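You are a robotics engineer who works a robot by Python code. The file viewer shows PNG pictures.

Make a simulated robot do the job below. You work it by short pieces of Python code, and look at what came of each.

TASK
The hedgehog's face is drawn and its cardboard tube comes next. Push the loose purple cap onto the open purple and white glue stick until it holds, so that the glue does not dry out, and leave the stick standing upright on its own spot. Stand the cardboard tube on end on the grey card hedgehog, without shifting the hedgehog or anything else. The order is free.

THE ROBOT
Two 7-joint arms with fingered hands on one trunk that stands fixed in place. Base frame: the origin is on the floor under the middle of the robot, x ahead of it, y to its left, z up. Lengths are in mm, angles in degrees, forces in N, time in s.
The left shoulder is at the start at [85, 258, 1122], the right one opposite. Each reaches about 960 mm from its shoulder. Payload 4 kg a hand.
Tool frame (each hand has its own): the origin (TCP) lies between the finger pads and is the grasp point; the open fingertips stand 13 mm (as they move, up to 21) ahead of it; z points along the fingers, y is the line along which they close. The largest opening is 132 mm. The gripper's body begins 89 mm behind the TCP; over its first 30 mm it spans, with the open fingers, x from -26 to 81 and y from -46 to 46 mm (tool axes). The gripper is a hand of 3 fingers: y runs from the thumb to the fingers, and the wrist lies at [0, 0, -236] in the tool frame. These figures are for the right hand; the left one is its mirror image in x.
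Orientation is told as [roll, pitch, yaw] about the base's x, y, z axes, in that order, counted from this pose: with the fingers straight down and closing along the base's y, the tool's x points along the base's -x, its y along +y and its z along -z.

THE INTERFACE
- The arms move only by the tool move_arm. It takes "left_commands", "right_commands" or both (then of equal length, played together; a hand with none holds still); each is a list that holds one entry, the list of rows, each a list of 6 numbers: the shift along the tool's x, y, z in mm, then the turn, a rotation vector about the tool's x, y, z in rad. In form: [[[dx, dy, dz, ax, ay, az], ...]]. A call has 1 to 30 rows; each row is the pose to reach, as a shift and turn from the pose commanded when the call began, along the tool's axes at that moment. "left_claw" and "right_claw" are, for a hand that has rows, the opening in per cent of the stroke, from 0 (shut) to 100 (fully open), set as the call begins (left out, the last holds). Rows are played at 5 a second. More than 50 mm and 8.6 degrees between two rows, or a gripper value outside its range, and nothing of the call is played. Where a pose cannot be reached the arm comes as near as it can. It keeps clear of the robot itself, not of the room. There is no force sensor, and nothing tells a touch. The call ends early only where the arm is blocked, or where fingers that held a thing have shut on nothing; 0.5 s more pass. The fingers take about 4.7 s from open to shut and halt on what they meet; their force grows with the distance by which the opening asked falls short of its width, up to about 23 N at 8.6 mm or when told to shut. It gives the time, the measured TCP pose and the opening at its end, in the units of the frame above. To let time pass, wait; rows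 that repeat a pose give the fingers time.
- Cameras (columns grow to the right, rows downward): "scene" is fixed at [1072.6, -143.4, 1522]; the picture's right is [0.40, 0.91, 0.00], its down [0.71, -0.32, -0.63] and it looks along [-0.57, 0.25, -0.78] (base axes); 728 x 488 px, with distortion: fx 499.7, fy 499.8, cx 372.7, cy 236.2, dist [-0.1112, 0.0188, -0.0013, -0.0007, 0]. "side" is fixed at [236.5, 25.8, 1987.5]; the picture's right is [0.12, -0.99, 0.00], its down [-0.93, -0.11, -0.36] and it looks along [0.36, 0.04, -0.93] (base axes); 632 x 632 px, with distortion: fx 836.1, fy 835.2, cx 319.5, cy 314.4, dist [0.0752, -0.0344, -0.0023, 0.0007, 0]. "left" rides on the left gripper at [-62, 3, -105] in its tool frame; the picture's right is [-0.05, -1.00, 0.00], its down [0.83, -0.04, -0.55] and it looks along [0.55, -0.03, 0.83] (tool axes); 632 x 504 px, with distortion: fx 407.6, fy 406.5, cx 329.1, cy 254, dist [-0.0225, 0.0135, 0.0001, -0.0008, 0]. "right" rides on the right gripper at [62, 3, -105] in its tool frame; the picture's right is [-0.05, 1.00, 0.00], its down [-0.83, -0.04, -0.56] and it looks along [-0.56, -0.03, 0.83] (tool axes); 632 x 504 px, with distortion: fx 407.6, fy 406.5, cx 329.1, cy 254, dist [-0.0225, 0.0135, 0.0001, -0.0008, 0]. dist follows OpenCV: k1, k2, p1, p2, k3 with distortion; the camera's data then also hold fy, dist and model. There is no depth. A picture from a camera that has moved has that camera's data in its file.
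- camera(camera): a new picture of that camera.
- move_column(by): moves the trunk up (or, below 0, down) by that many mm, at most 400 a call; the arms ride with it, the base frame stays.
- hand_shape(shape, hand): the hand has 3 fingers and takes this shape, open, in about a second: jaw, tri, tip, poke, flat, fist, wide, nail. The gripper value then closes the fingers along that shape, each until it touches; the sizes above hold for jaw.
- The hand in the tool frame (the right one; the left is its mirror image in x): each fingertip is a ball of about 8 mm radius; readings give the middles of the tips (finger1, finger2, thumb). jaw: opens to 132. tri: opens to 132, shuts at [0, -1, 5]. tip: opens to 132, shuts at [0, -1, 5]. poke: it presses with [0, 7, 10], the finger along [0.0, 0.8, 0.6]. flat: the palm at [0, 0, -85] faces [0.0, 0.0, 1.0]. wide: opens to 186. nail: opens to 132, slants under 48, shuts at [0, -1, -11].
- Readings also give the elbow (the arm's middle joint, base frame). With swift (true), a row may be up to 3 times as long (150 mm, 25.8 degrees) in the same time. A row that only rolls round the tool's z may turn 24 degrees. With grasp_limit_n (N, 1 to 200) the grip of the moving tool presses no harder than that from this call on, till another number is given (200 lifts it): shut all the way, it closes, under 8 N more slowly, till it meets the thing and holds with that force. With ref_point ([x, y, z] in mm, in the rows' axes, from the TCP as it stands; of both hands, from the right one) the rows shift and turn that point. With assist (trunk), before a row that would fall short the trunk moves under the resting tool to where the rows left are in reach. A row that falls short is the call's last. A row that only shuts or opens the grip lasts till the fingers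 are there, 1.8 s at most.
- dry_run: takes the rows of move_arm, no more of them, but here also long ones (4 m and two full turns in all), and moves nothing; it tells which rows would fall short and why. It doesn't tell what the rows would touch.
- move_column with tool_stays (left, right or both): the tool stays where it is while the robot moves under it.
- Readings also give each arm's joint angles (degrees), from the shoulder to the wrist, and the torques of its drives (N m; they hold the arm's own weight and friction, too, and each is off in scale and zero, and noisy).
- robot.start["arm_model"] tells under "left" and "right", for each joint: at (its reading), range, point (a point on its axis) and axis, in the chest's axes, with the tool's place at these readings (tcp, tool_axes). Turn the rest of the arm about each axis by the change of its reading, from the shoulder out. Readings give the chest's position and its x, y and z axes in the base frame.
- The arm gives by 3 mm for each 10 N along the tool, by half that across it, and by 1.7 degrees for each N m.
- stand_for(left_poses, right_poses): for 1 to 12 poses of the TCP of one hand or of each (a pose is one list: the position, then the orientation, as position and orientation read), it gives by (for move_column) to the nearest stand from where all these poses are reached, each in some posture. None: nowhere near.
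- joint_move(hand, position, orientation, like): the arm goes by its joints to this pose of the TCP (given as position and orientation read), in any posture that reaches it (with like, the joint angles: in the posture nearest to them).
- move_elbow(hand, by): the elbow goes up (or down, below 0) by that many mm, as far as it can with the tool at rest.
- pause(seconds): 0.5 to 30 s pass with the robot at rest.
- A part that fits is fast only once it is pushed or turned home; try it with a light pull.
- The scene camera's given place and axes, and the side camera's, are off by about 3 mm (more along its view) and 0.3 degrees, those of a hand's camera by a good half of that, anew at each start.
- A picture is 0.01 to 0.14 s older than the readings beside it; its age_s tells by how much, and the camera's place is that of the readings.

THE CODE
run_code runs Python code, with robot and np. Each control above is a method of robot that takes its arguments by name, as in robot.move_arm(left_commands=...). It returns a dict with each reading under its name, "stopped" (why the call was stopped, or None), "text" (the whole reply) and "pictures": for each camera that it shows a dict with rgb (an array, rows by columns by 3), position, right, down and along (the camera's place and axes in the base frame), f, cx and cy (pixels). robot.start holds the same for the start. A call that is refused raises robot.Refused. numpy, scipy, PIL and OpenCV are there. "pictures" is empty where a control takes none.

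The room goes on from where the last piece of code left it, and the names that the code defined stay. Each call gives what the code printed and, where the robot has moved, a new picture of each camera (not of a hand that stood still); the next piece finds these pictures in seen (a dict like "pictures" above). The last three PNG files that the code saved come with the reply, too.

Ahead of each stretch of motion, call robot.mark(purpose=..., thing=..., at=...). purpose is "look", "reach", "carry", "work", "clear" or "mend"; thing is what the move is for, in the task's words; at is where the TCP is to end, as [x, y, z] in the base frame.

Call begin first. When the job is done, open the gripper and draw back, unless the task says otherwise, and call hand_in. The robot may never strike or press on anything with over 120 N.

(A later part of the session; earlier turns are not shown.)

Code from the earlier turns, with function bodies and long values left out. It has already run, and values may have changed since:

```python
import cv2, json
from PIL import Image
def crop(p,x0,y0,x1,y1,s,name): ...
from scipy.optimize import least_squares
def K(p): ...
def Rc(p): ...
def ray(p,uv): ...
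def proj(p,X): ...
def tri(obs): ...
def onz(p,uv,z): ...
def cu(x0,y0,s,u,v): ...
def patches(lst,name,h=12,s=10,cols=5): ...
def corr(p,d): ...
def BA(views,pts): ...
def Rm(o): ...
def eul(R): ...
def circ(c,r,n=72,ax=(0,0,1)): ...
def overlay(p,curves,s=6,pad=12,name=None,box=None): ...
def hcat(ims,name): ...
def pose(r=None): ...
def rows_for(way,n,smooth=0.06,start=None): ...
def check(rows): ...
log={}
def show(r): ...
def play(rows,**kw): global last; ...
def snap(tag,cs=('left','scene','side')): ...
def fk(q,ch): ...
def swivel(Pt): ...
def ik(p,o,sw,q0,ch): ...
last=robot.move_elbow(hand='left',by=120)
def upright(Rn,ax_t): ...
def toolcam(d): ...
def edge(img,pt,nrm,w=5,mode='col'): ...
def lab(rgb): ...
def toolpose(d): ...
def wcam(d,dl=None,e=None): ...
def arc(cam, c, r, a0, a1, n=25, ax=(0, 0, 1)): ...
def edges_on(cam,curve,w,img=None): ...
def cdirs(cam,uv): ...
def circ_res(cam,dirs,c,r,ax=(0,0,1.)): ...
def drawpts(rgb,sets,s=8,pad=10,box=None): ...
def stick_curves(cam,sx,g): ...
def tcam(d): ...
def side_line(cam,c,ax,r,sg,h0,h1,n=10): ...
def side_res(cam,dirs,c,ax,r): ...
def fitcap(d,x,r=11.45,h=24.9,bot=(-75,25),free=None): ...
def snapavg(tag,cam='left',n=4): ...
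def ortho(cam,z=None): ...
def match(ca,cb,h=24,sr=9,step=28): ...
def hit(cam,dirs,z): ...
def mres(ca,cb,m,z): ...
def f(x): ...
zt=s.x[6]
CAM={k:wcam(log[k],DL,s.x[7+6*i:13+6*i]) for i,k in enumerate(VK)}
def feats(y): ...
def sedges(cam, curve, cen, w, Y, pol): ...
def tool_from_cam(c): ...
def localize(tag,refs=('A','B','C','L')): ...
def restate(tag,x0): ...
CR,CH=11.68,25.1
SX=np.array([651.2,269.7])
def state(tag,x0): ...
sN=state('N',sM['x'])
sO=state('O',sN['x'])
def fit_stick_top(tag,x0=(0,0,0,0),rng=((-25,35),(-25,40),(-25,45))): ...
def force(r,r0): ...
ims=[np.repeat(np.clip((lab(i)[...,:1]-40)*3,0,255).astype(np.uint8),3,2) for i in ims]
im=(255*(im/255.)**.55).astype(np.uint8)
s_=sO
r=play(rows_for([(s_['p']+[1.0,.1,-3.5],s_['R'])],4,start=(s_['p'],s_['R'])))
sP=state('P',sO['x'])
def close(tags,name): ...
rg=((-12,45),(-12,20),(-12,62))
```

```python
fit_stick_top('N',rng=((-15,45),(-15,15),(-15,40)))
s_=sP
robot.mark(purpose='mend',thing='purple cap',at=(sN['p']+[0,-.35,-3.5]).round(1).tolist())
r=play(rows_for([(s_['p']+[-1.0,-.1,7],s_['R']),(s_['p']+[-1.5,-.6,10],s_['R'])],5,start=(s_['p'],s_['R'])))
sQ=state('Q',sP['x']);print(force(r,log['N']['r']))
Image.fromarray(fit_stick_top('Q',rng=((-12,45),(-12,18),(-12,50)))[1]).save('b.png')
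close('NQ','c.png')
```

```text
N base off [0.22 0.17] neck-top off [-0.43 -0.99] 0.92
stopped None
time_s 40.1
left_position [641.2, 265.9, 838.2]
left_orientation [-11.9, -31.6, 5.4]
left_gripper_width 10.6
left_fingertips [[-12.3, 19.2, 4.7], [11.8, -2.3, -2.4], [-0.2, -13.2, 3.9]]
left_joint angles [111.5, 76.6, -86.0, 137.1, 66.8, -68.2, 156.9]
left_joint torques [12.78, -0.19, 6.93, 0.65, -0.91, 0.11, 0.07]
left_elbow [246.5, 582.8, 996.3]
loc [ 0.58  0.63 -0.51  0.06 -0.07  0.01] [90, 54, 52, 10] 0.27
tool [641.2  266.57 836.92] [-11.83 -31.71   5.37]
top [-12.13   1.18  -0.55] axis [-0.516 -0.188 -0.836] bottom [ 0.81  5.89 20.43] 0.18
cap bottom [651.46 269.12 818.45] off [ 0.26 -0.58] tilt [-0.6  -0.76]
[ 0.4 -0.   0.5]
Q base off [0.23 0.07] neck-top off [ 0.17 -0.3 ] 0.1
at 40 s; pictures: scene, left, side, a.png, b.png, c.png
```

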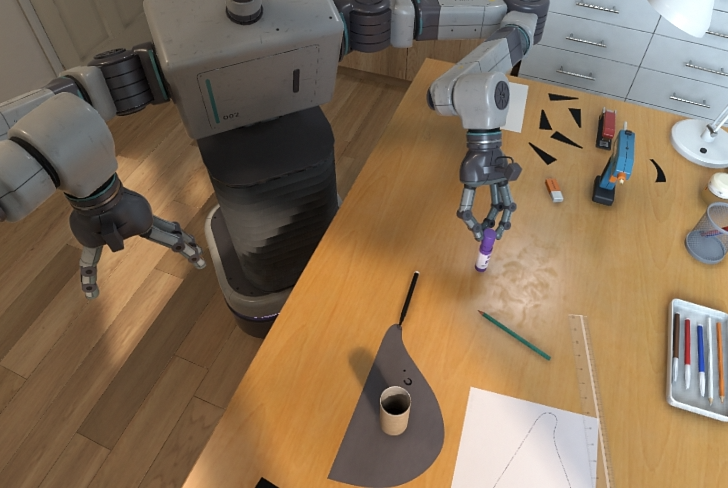

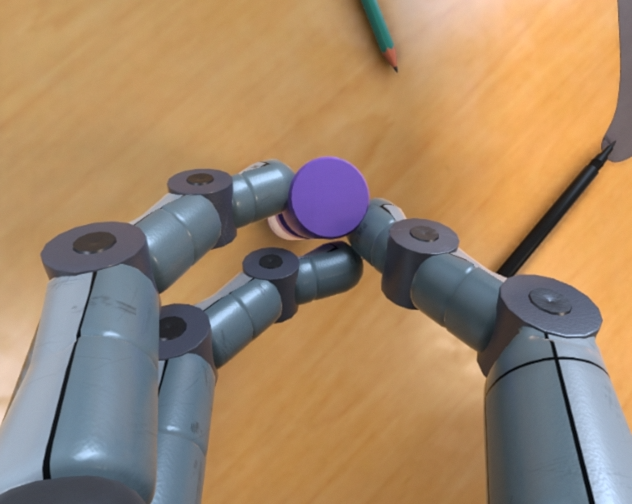

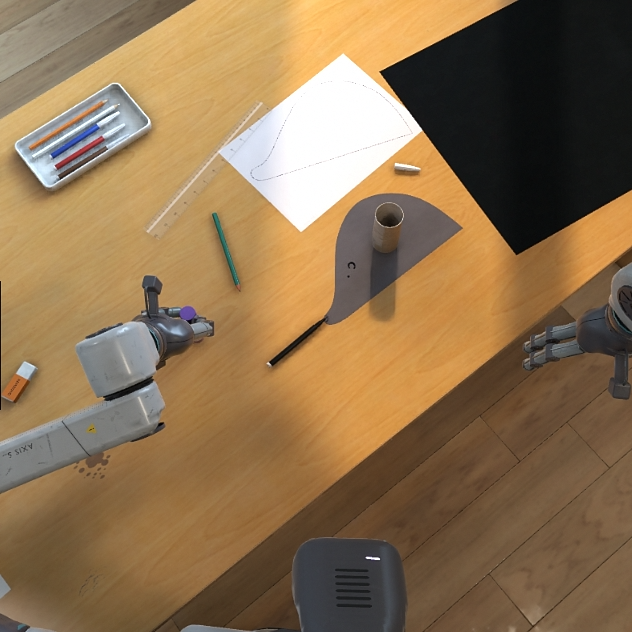

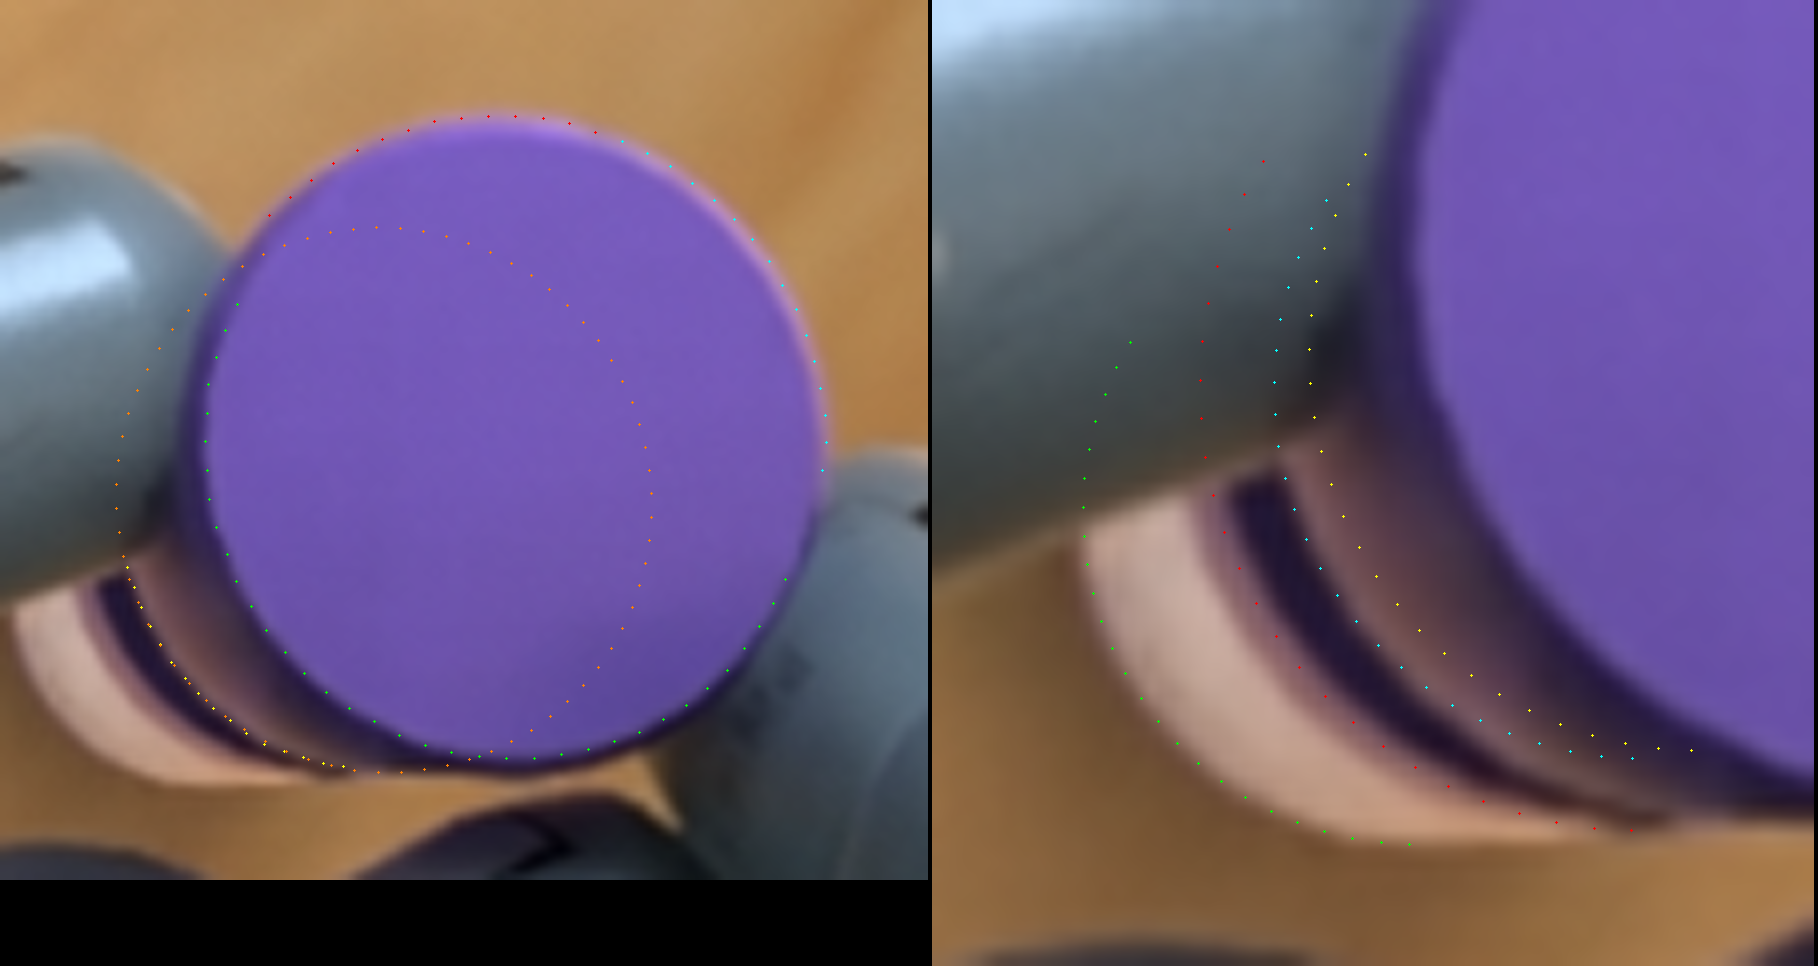

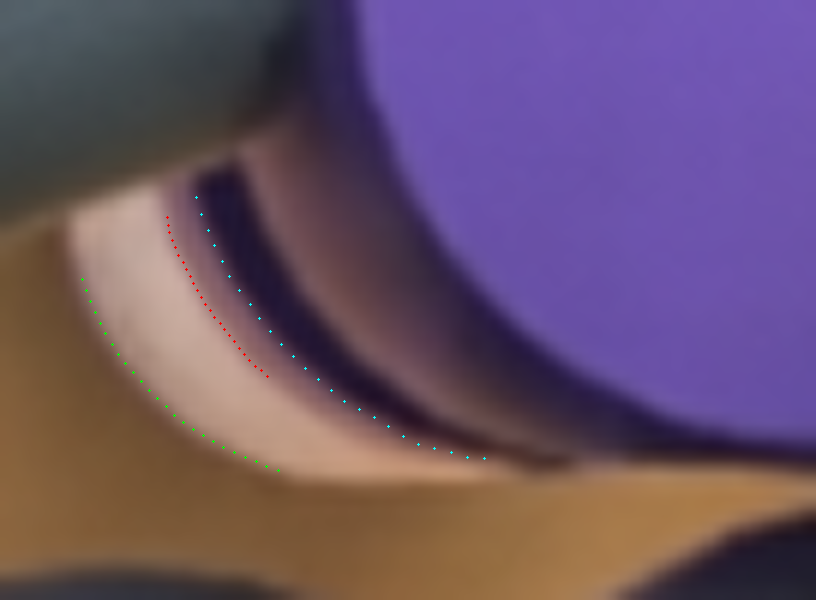

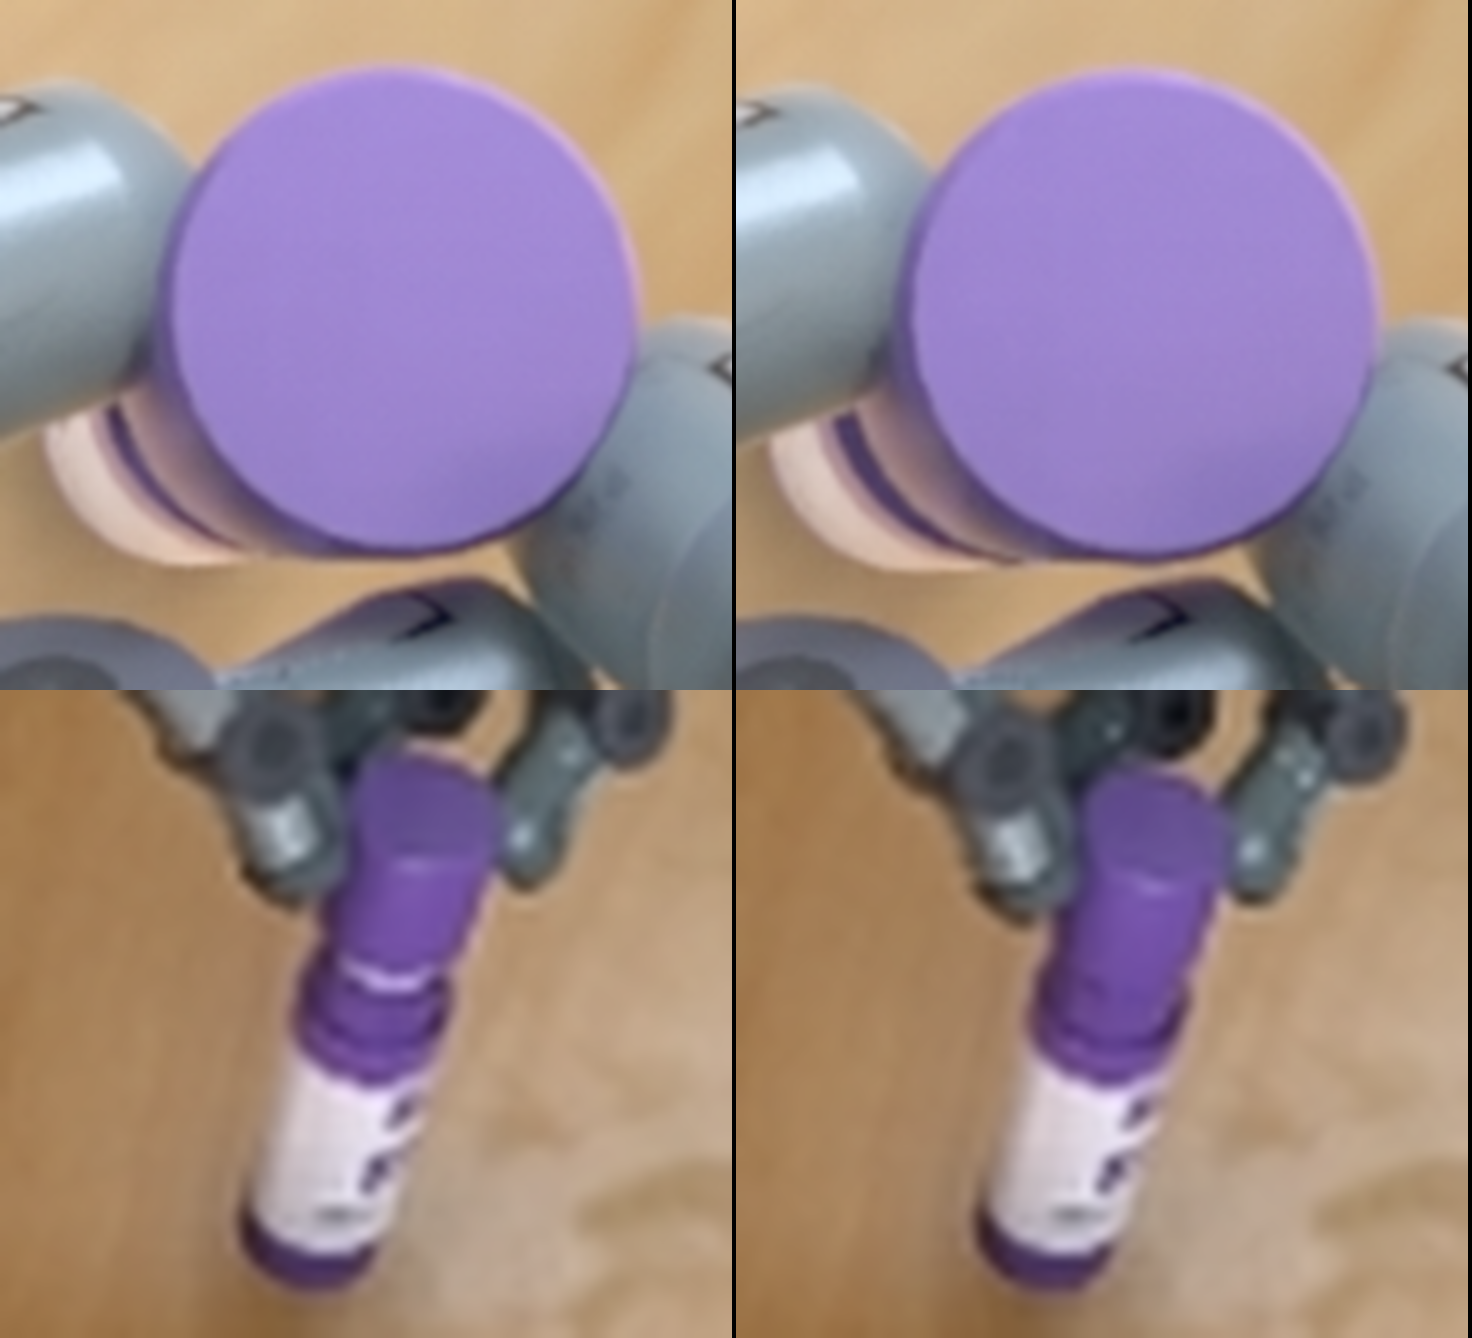

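```python
s_=sQ
robot.mark(purpose='work',thing='purple cap',at=(s_['p']+[-.2,.05,-14]).round(1).tolist())
r=play(rows_for([(s_['p']+[-.2,.05,-1.5],s_['R']),(s_['p']+[-.2,.05,-8],s_['R'])],6,start=(s_['p'],s_['R'])))
sR=state('R',sQ['x']);print(force(r,log['Q']['r']))
Image.fromarray(fit_stick_top('R',rng=((-12,45),(-12,18),(-12,55)))[1]).save('b.png')
close('OR','c.png')
```

```text
stopped None
time_s 41.7
left_position [639.7, 266.8, 831.1]
left_orientation [-11.7, -32.0, 5.3]
left_gripper_width 10.8
left_fingertips [[-11.4, 18.4, 5.0], [11.8, -2.3, -2.4], [-0.2, -13.2, 3.9]]
left_joint angles [110.5, 76.9, -86.5, 137.4, 65.3, -67.5, 157.3]
left_joint torques [10.17, 0.5, 4.98, 1.27, -0.46, 0.01, 0.15]
left_elbow [245.1, 582.3, 996.3]
loc [ 0.6   0.6  -0.42 -0.03 -0.08 -0.  ] [85, 54, 51, 11] 0.26
tool [640.25 266.83 830.56] [-11.84 -32.     5.39]
top [-13.03   0.62  -4.4 ] axis [-0.478 -0.306 -0.824] bottom [-1.04  8.28 16.27] 0.84
cap bottom [649.98 272.54 816.16] off [-1.22  2.84] tilt [-2.43 -7.71]
[-0.2  0.5  3.1]
R base off [0.68 0.05] neck-top off [ 0.43 -2.07] 0.68
at 42 s; pictures: scene, left, side, a.png, b.png, c.png
```

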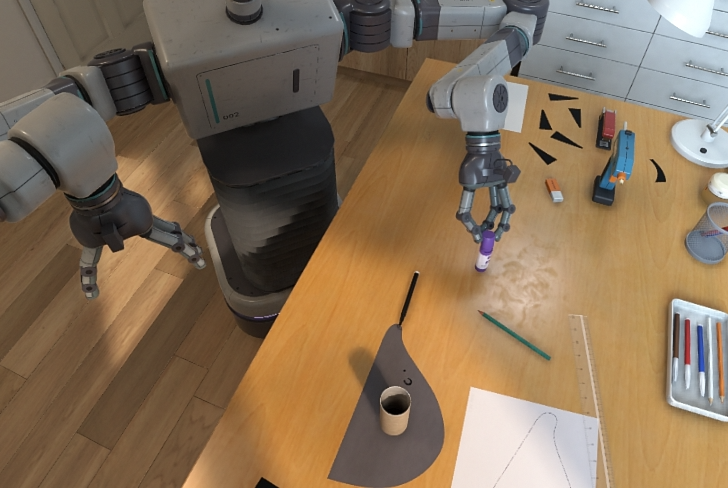

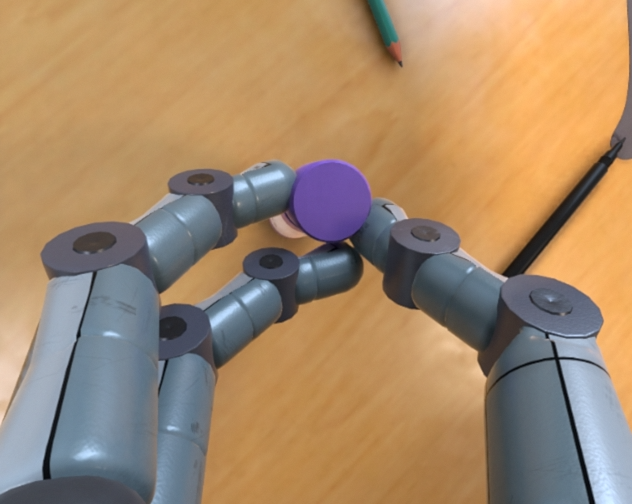

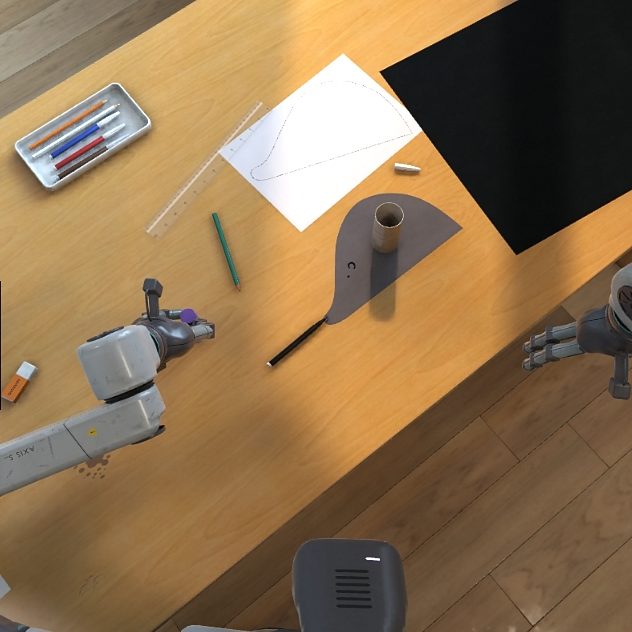

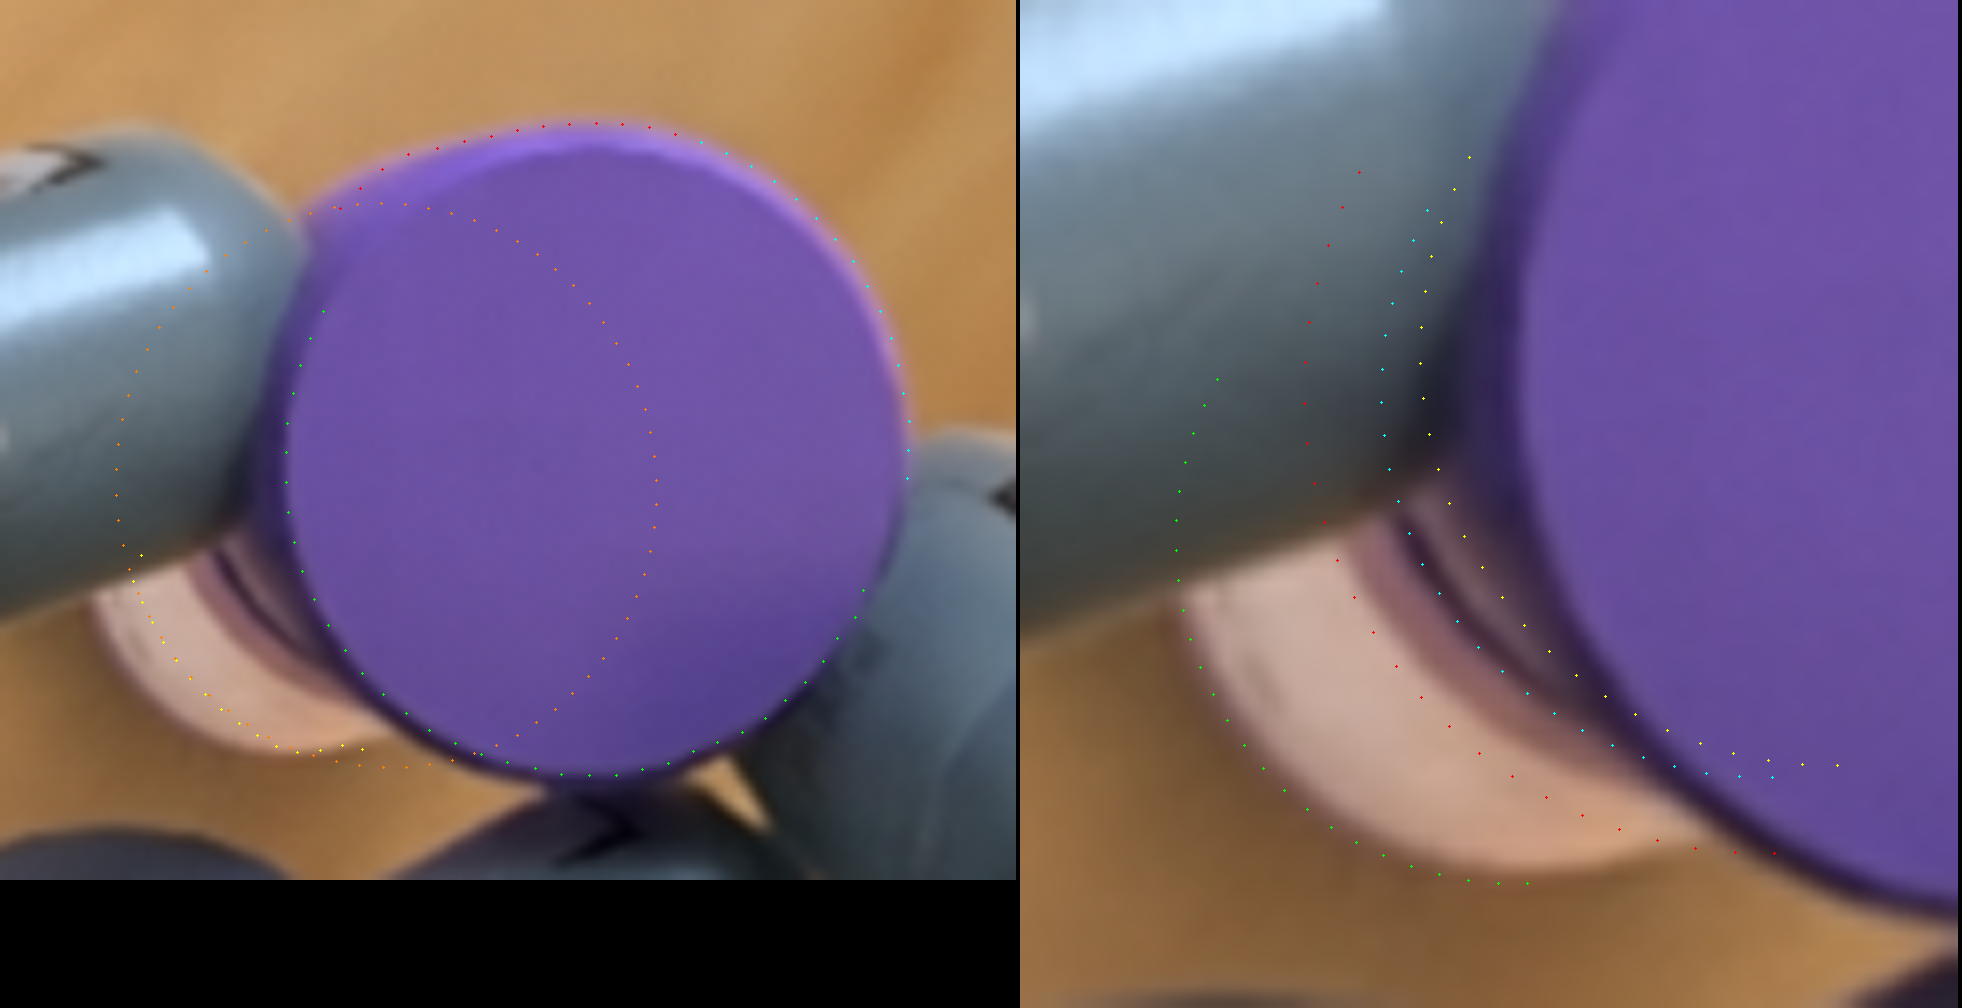

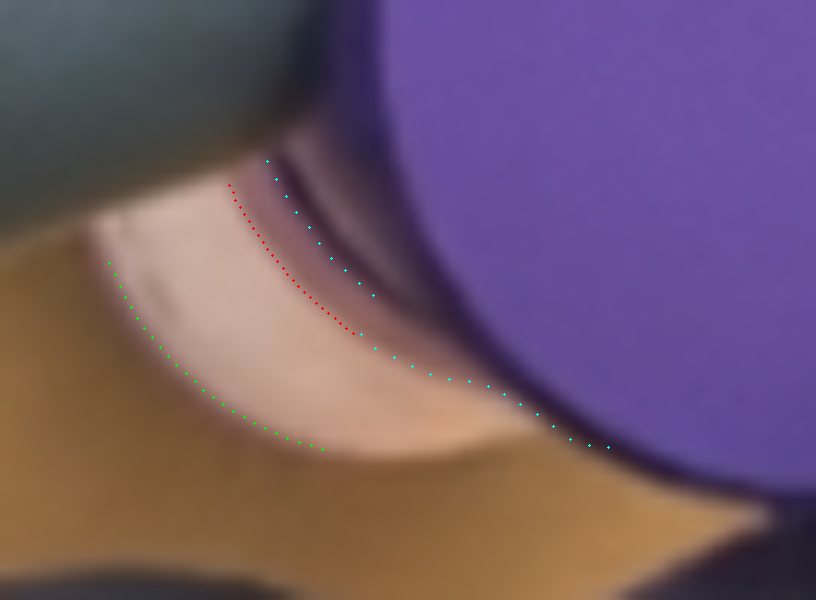

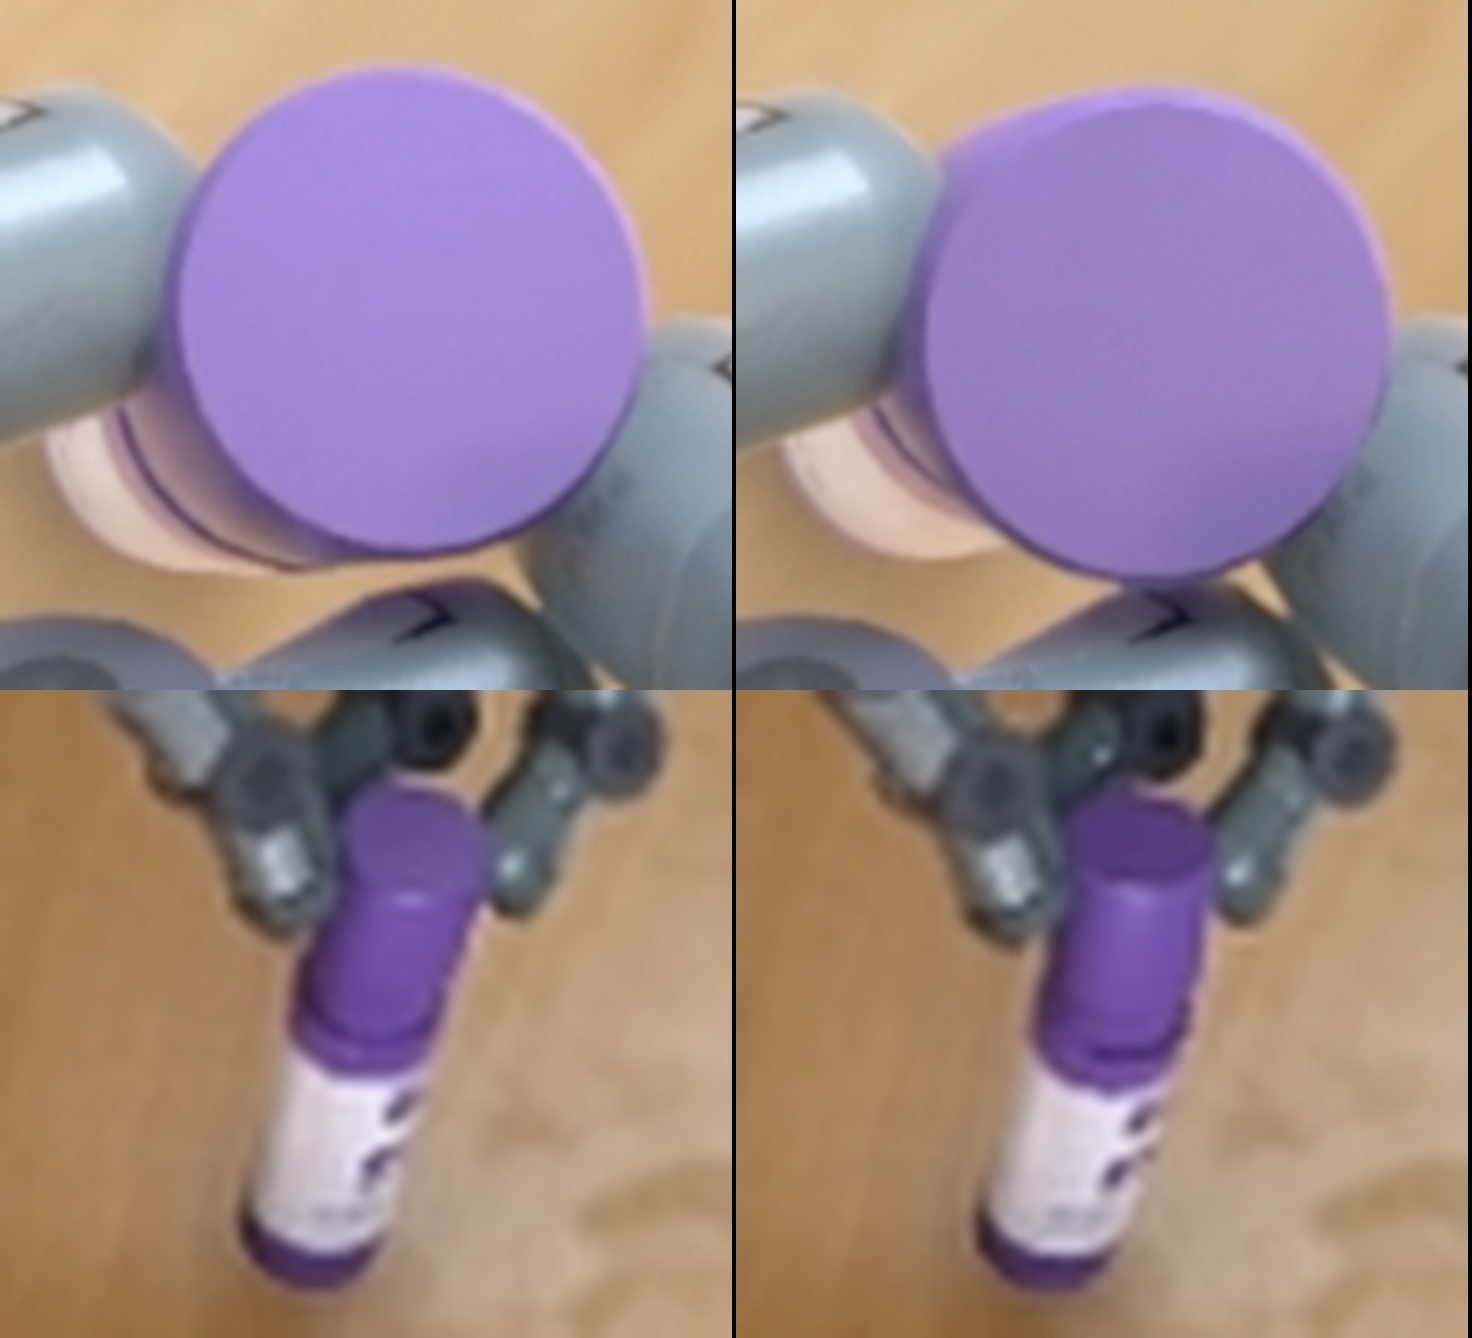

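```python
def iarc(c,cen,rr,a,a0,a1,n):
    e1=c['right']-a*(c['right']@a);e1/=np.linalg.norm(e1);e2=np.cross(e1,a)
    t=np.radians(np.linspace(a0,a1,n));return cen+rr*(np.outer(np.cos(t),e1)+np.outer(np.sin(t),e2))
def fitcap3(tag,x,bot=(128,152),sidesg=None,ws=(3,2,1.5),ch=.55):
    c=tcam(log[tag]);img=lab(c['rgb']);x=np.array(x,float);Y=img[...,0];Cb=img[...,2];r,h=CR,CH
    def un(x):
        a=np.array([x[3],x[4],-1]);return x[:3],a/np.linalg.norm(a)
    for w in ws:
        t,a=un(x)
        E=[sedges(c,iarc(c,t,r-ch,a,25,200,36),t,w,Y,1),sedges(c,iarc(c,t-ch*a,r,a,-90,3,22),t,w,Cb,1),sedges(c,iarc(c,t-h*a,r,a,*bot,12),t-h*a,min(w,2),Y,1)]
        if sidesg:
            L=min((side_line(c,t-h*a,a,r,sg,1,18) for sg in(-1,1)),key=lambda L:proj(c,L)[:,1].mean())
            E.append(sedges(c,L,t-h/2*a,w,Cb,1))
        dd=[cdirs(c,e) for e in E]
        def f(x):
            t,a=un(x);return np.r_[circ_res(c,dd[0],t,r-ch,a),circ_res(c,dd[1],t-ch*a,r,a),circ_res(c,dd[2],t-h*a,r,a),side_res(c,dd[3],t-h/2*a,a,r) if sidesg else []]
        s=least_squares(f,x,loss='soft_l1',f_scale=.3);x=s.x
    t,a=un(x);p,R=tool_from_cam(CAM[tag]);b=p+R@(t-h*a);aw=R@a
    print(tag,'top',t.round(2),a.round(3),'res',np.std(s.fun).round(2),'| bottom',b.round(2),'off',(b[:2]-SX).round(2),'tilt',np.degrees(aw[:2]).round(2))
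    return dict(p=p,R=R,x=x,t=t,a=a,b=b,im=drawpts(c['rgb'],E+[proj(c,circ(t-h*a,r,ax=a))],8,pad=14))
p,R=tool_from_cam(CAM['R']);a0=R.T@np.array([-.185,-.035,1]);
sR=fitcap3('R',[-11.5,.5,-1.2,-a0[0]/a0[2],-a0[1]/a0[2]],sidesg=1)
x_,im=fit_stick_top('R',(0,0,2.8,-.5),rng=((-12,55),(-5,45),(-5,15)))
hcat([sR['im'],im],'a.png')
tips=p+np.array(last['left_fingertips'])@R.T;print((tips-sR['b']).round(1))
```

```text
R top [-11.5    0.53  -1.87] [-0.385 -0.191 -0.903] res 0.19 | bottom [653.01 268.99 813.34] off [ 1.81 -0.71] tilt [-9.23 -0.98]
R base off [ 0.35 -0.19] neck-top off [ 2.2 -0.8] 0.1
[[ -0.2  16.1  15.9]
 [-24.   -5.   13.4]
 [-10.7 -15.7  16.4]]
at 42 s; pictures: a.png
```

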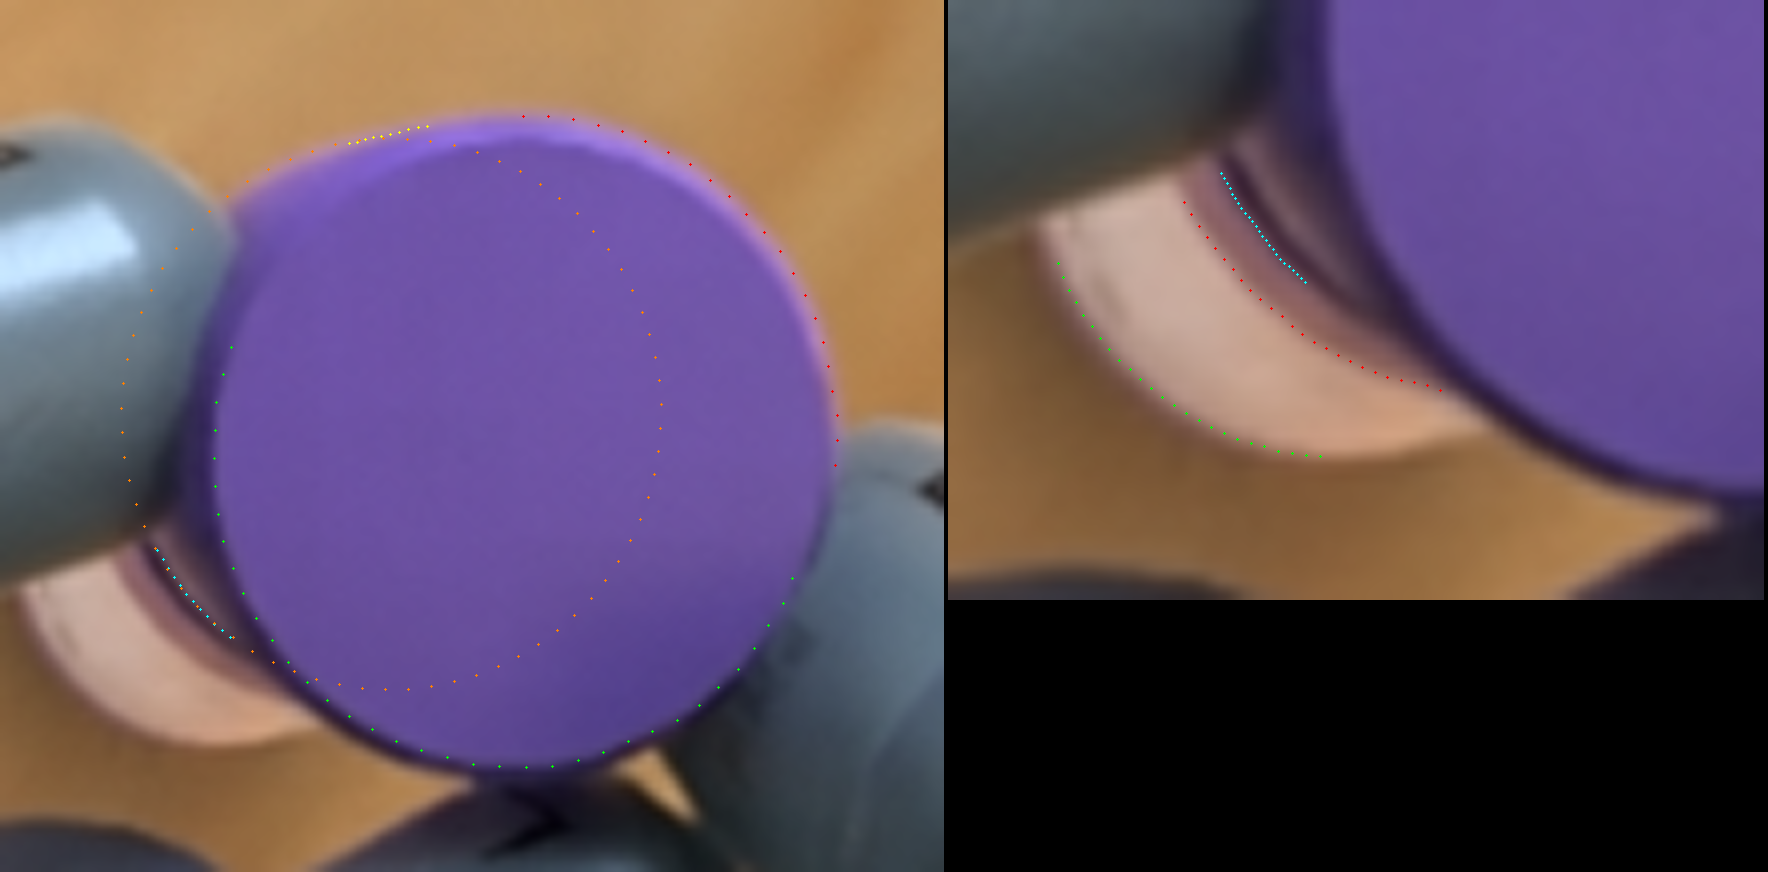

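```python
s_=sR
robot.mark(purpose='mend',thing='purple cap',at=(s_['p']+[0,0,1.7]).round(1).tolist())
r=play(rows_for([(s_['p']+[0,.3,3.3],s_['R'])],4,start=(s_['p'],s_['R'])))
def look(tag):
    snap(tag);snapavg(tag,n=3);snapavg(tag,'scene',3);localize(tag);print('force',force(last,log['Q']['r']))
look('T')
close('RT','c.png')
```

```text
stopped None
time_s 42.6
left_position [639.5, 266.2, 831.2]
left_orientation [-11.9, -31.6, 5.3]
left_gripper_width 10.8
left_fingertips [[-11.4, 18.4, 5.0], [11.8, -2.3, -2.4], [-0.2, -13.2, 3.9]]
left_joint angles [110.7, 76.9, -86.2, 137.3, 65.9, -67.7, 157.1]
left_joint torques [12.05, 1.01, 6.57, 0.75, -0.7, 0.06, -0.03]
left_elbow [245.8, 580.3, 996.0]
loc [ 0.63  0.76  0.88  0.05 -0.12  0.09] [83, 52, 49, 12] 0.27
tool [640.16 267.   831.71] [-11.83 -31.75   5.38]
force [ 0.6 -0.2  0.6]
at 43 s; pictures: scene, side, c.png
```

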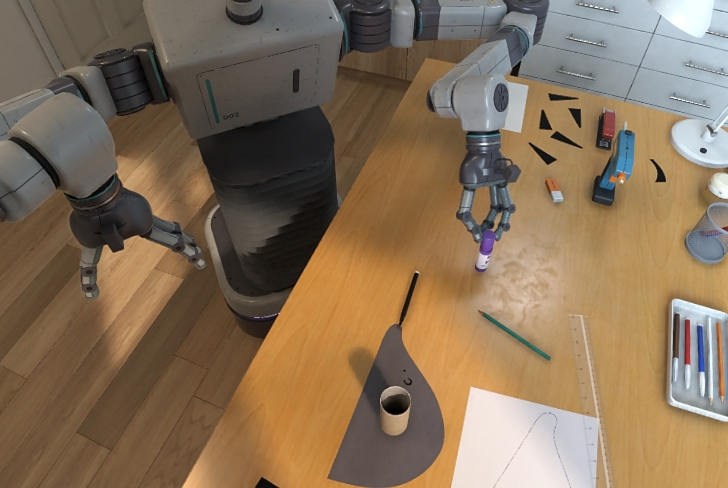

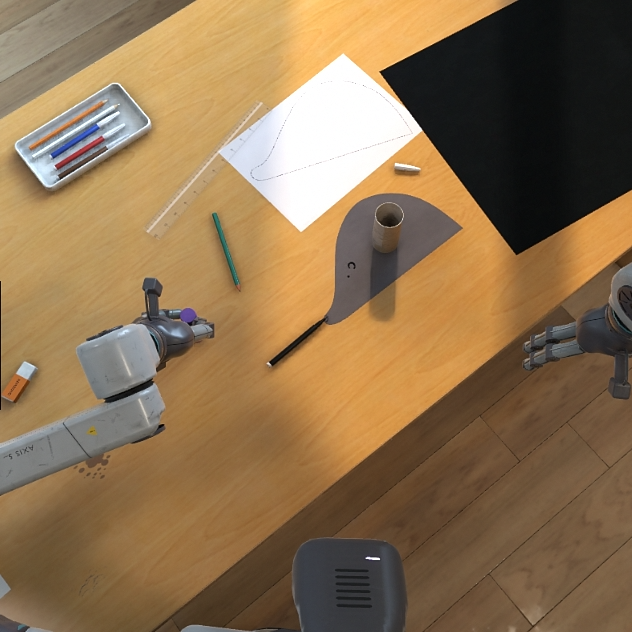

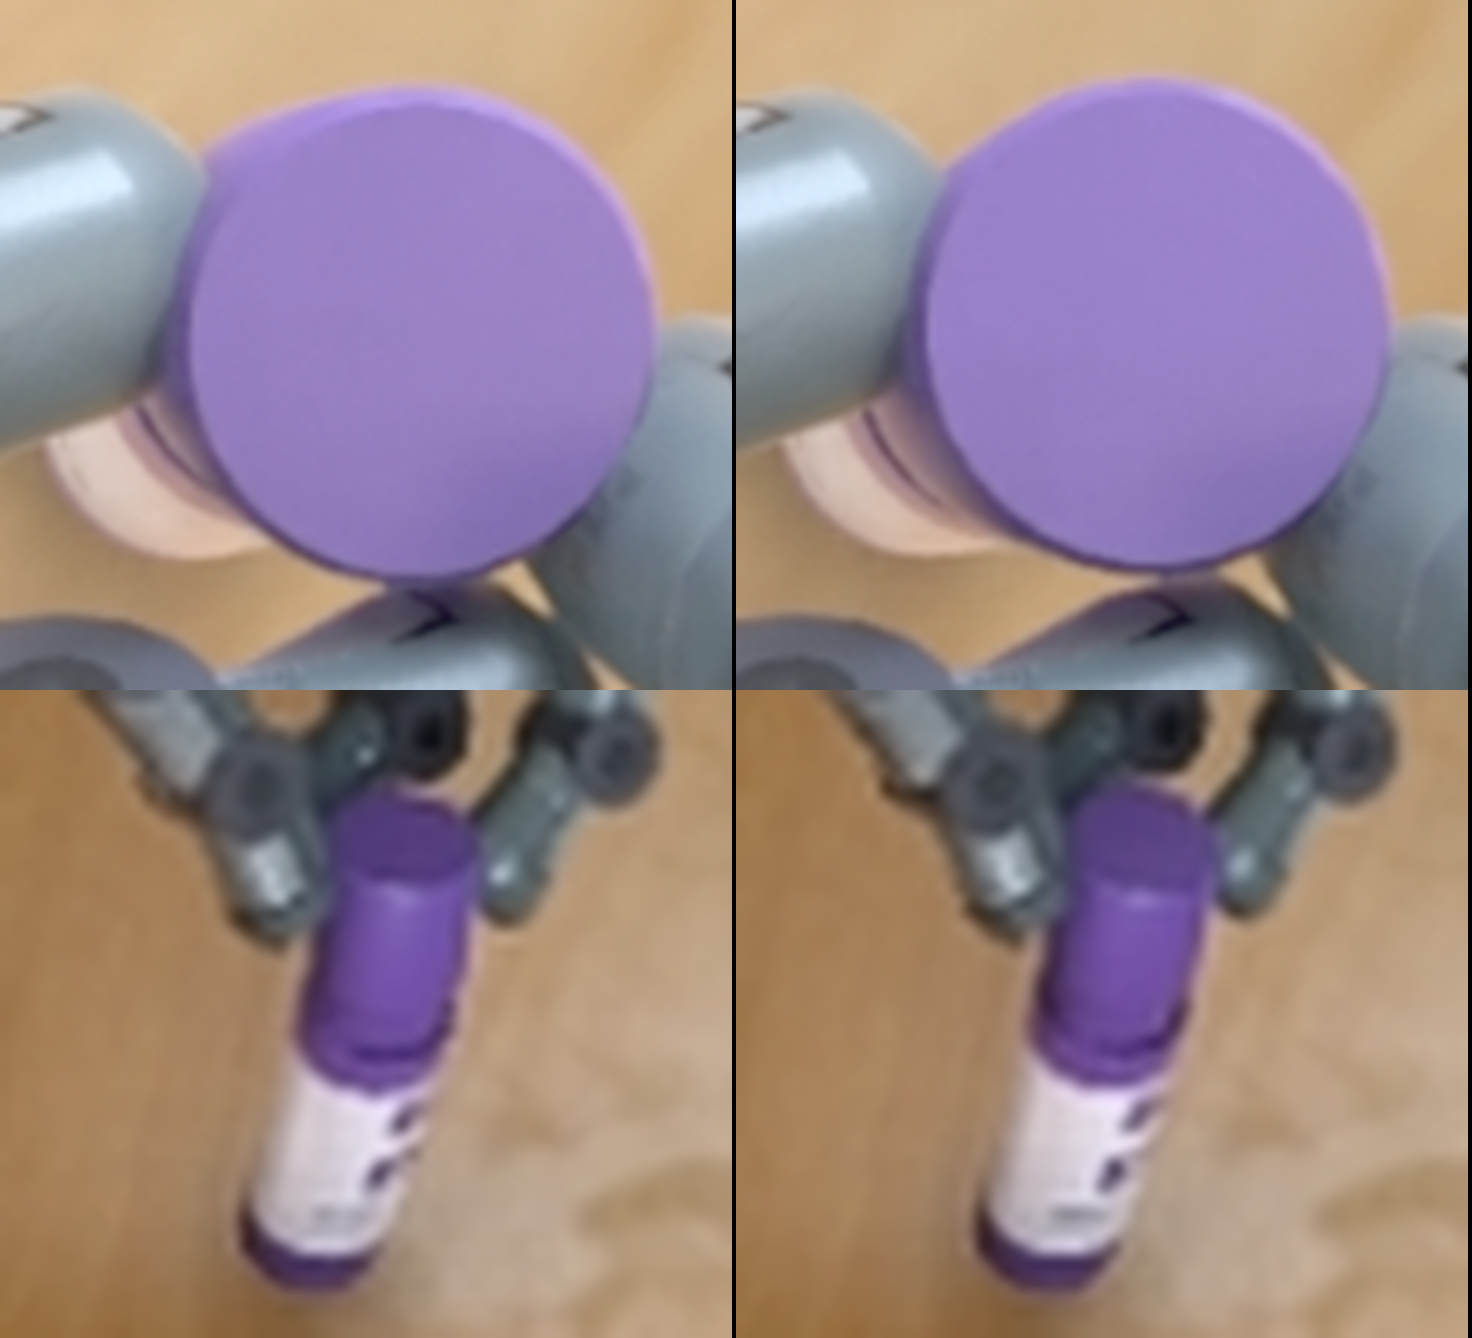

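```python
p,R=tool_from_cam(CAM['T']);a0=R.T@np.array([-.095,-.025,1]);
sT=fitcap3('T',[-11.7,.5,-1.2,-a0[0]/a0[2],-a0[1]/a0[2]],bot=(125,160))
x_,im=fit_stick_top('T',(0.3,0,1.3,-.5),rng=((-12,55),(-8,25),(-8,18)))
hcat([sT['im'],im],'a.png')
```

```text
T top [-11.71   0.54  -1.01] [-0.447 -0.197 -0.873] res 0.16 | bottom [651.78 269.18 813.62] off [ 0.58 -0.52] tilt [-5.11 -1.29]
T base off [ 0.41 -0.16] neck-top off [ 0.7 -0.7] 0.12
at 43 s; pictures: a.png
```

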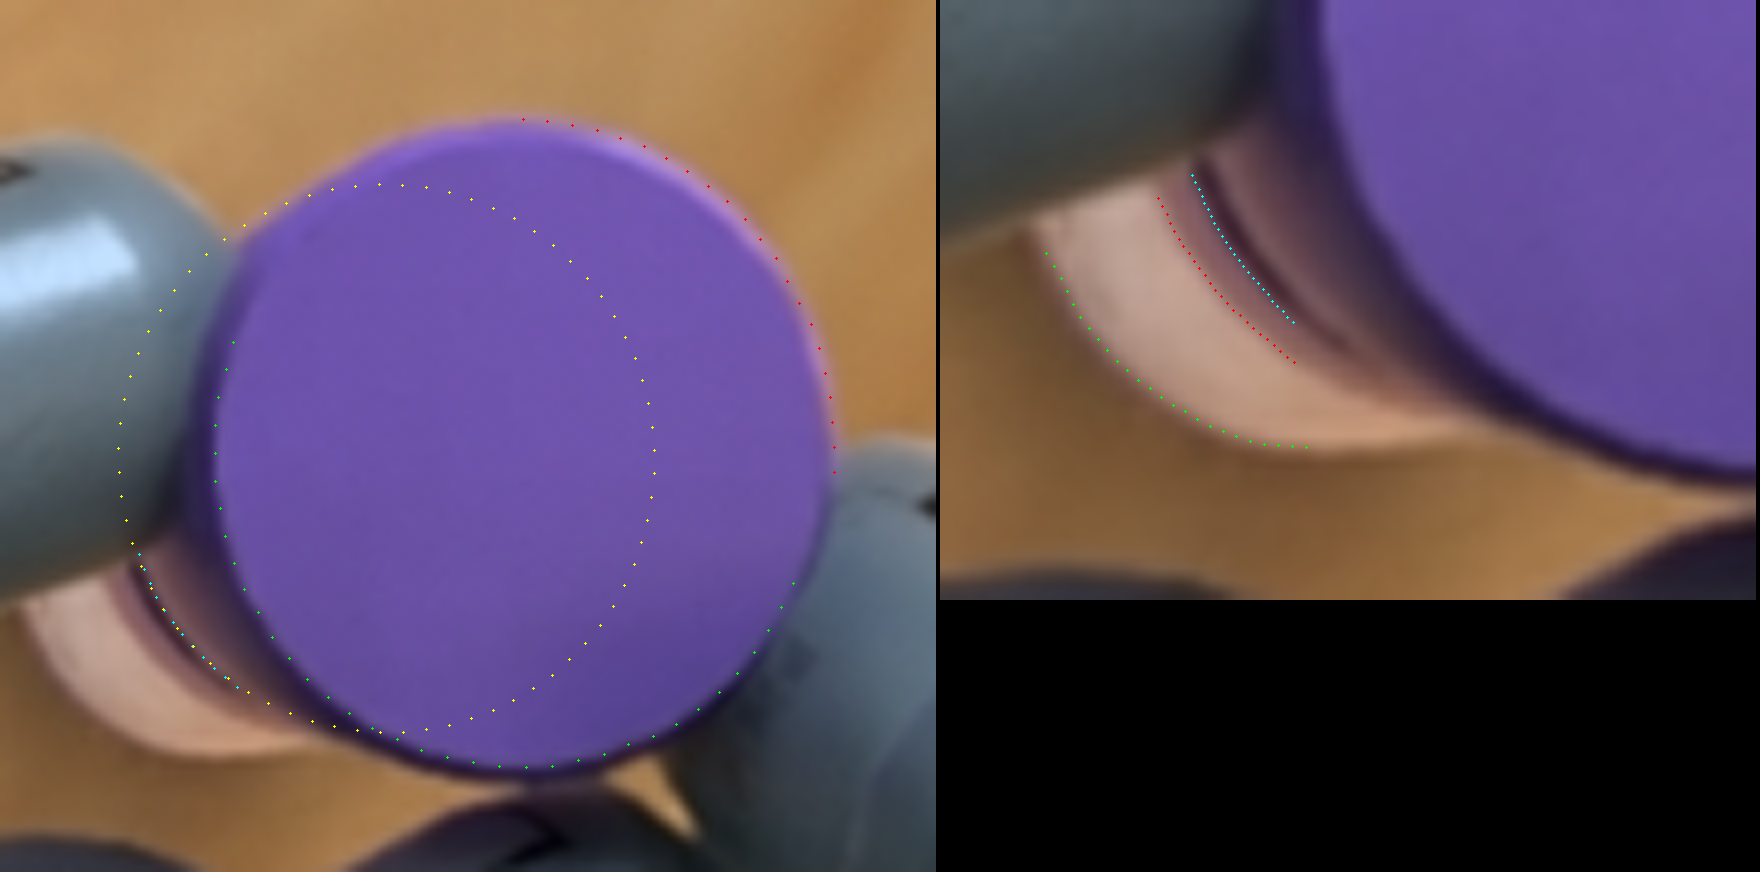

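```python
s_=sT
r=play(rows_for([(s_['p']+[1.8,0,0.9],s_['R'])],3,start=(s_['p'],s_['R'])))
look('U')
sU=fitcap3('U',sT['x'],bot=(125,160))
x_,im=fit_stick_top('U',(0.4,-.15,2.2,-.6),rng=((-12,55),(-8,25),(-8,18)))
hcat([sU['im'],im],'a.png')
close('TU','c.png')
```

```text
stopped None
time_s 43.4
left_position [640.2, 266.8, 831.5]
left_orientation [-11.9, -31.6, 5.3]
left_gripper_width 10.8
left_fingertips [[-11.4, 18.4, 5.0], [11.8, -2.3, -2.4], [-0.2, -13.2, 3.9]]
left_joint angles [110.7, 76.7, -86.1, 137.0, 66.2, -67.8, 156.9]
left_joint torques [12.93, 0.0, 6.69, 0.27, -0.9, 0.07, 0.03]
left_elbow [244.9, 580.4, 994.9]
loc [ 0.73  0.52  0.31  0.01 -0.09  0.  ] [84, 53, 51, 11] 0.26
tool [641.56 267.24 832.42] [-11.87 -31.68   5.38]
force [-0.7 -0.2  0.7]
U top [-11.84   0.47  -0.61] [-0.48  -0.212 -0.852] res 0.16 | bottom [652.52 269.67 814.01] off [ 1.32 -0.03] tilt [-2.82 -2.12]
U base off [ 0.47 -0.11] neck-top off [ 1.36 -0.3 ] 0.08
at 43 s; pictures: scene, side, a.png, c.png
```

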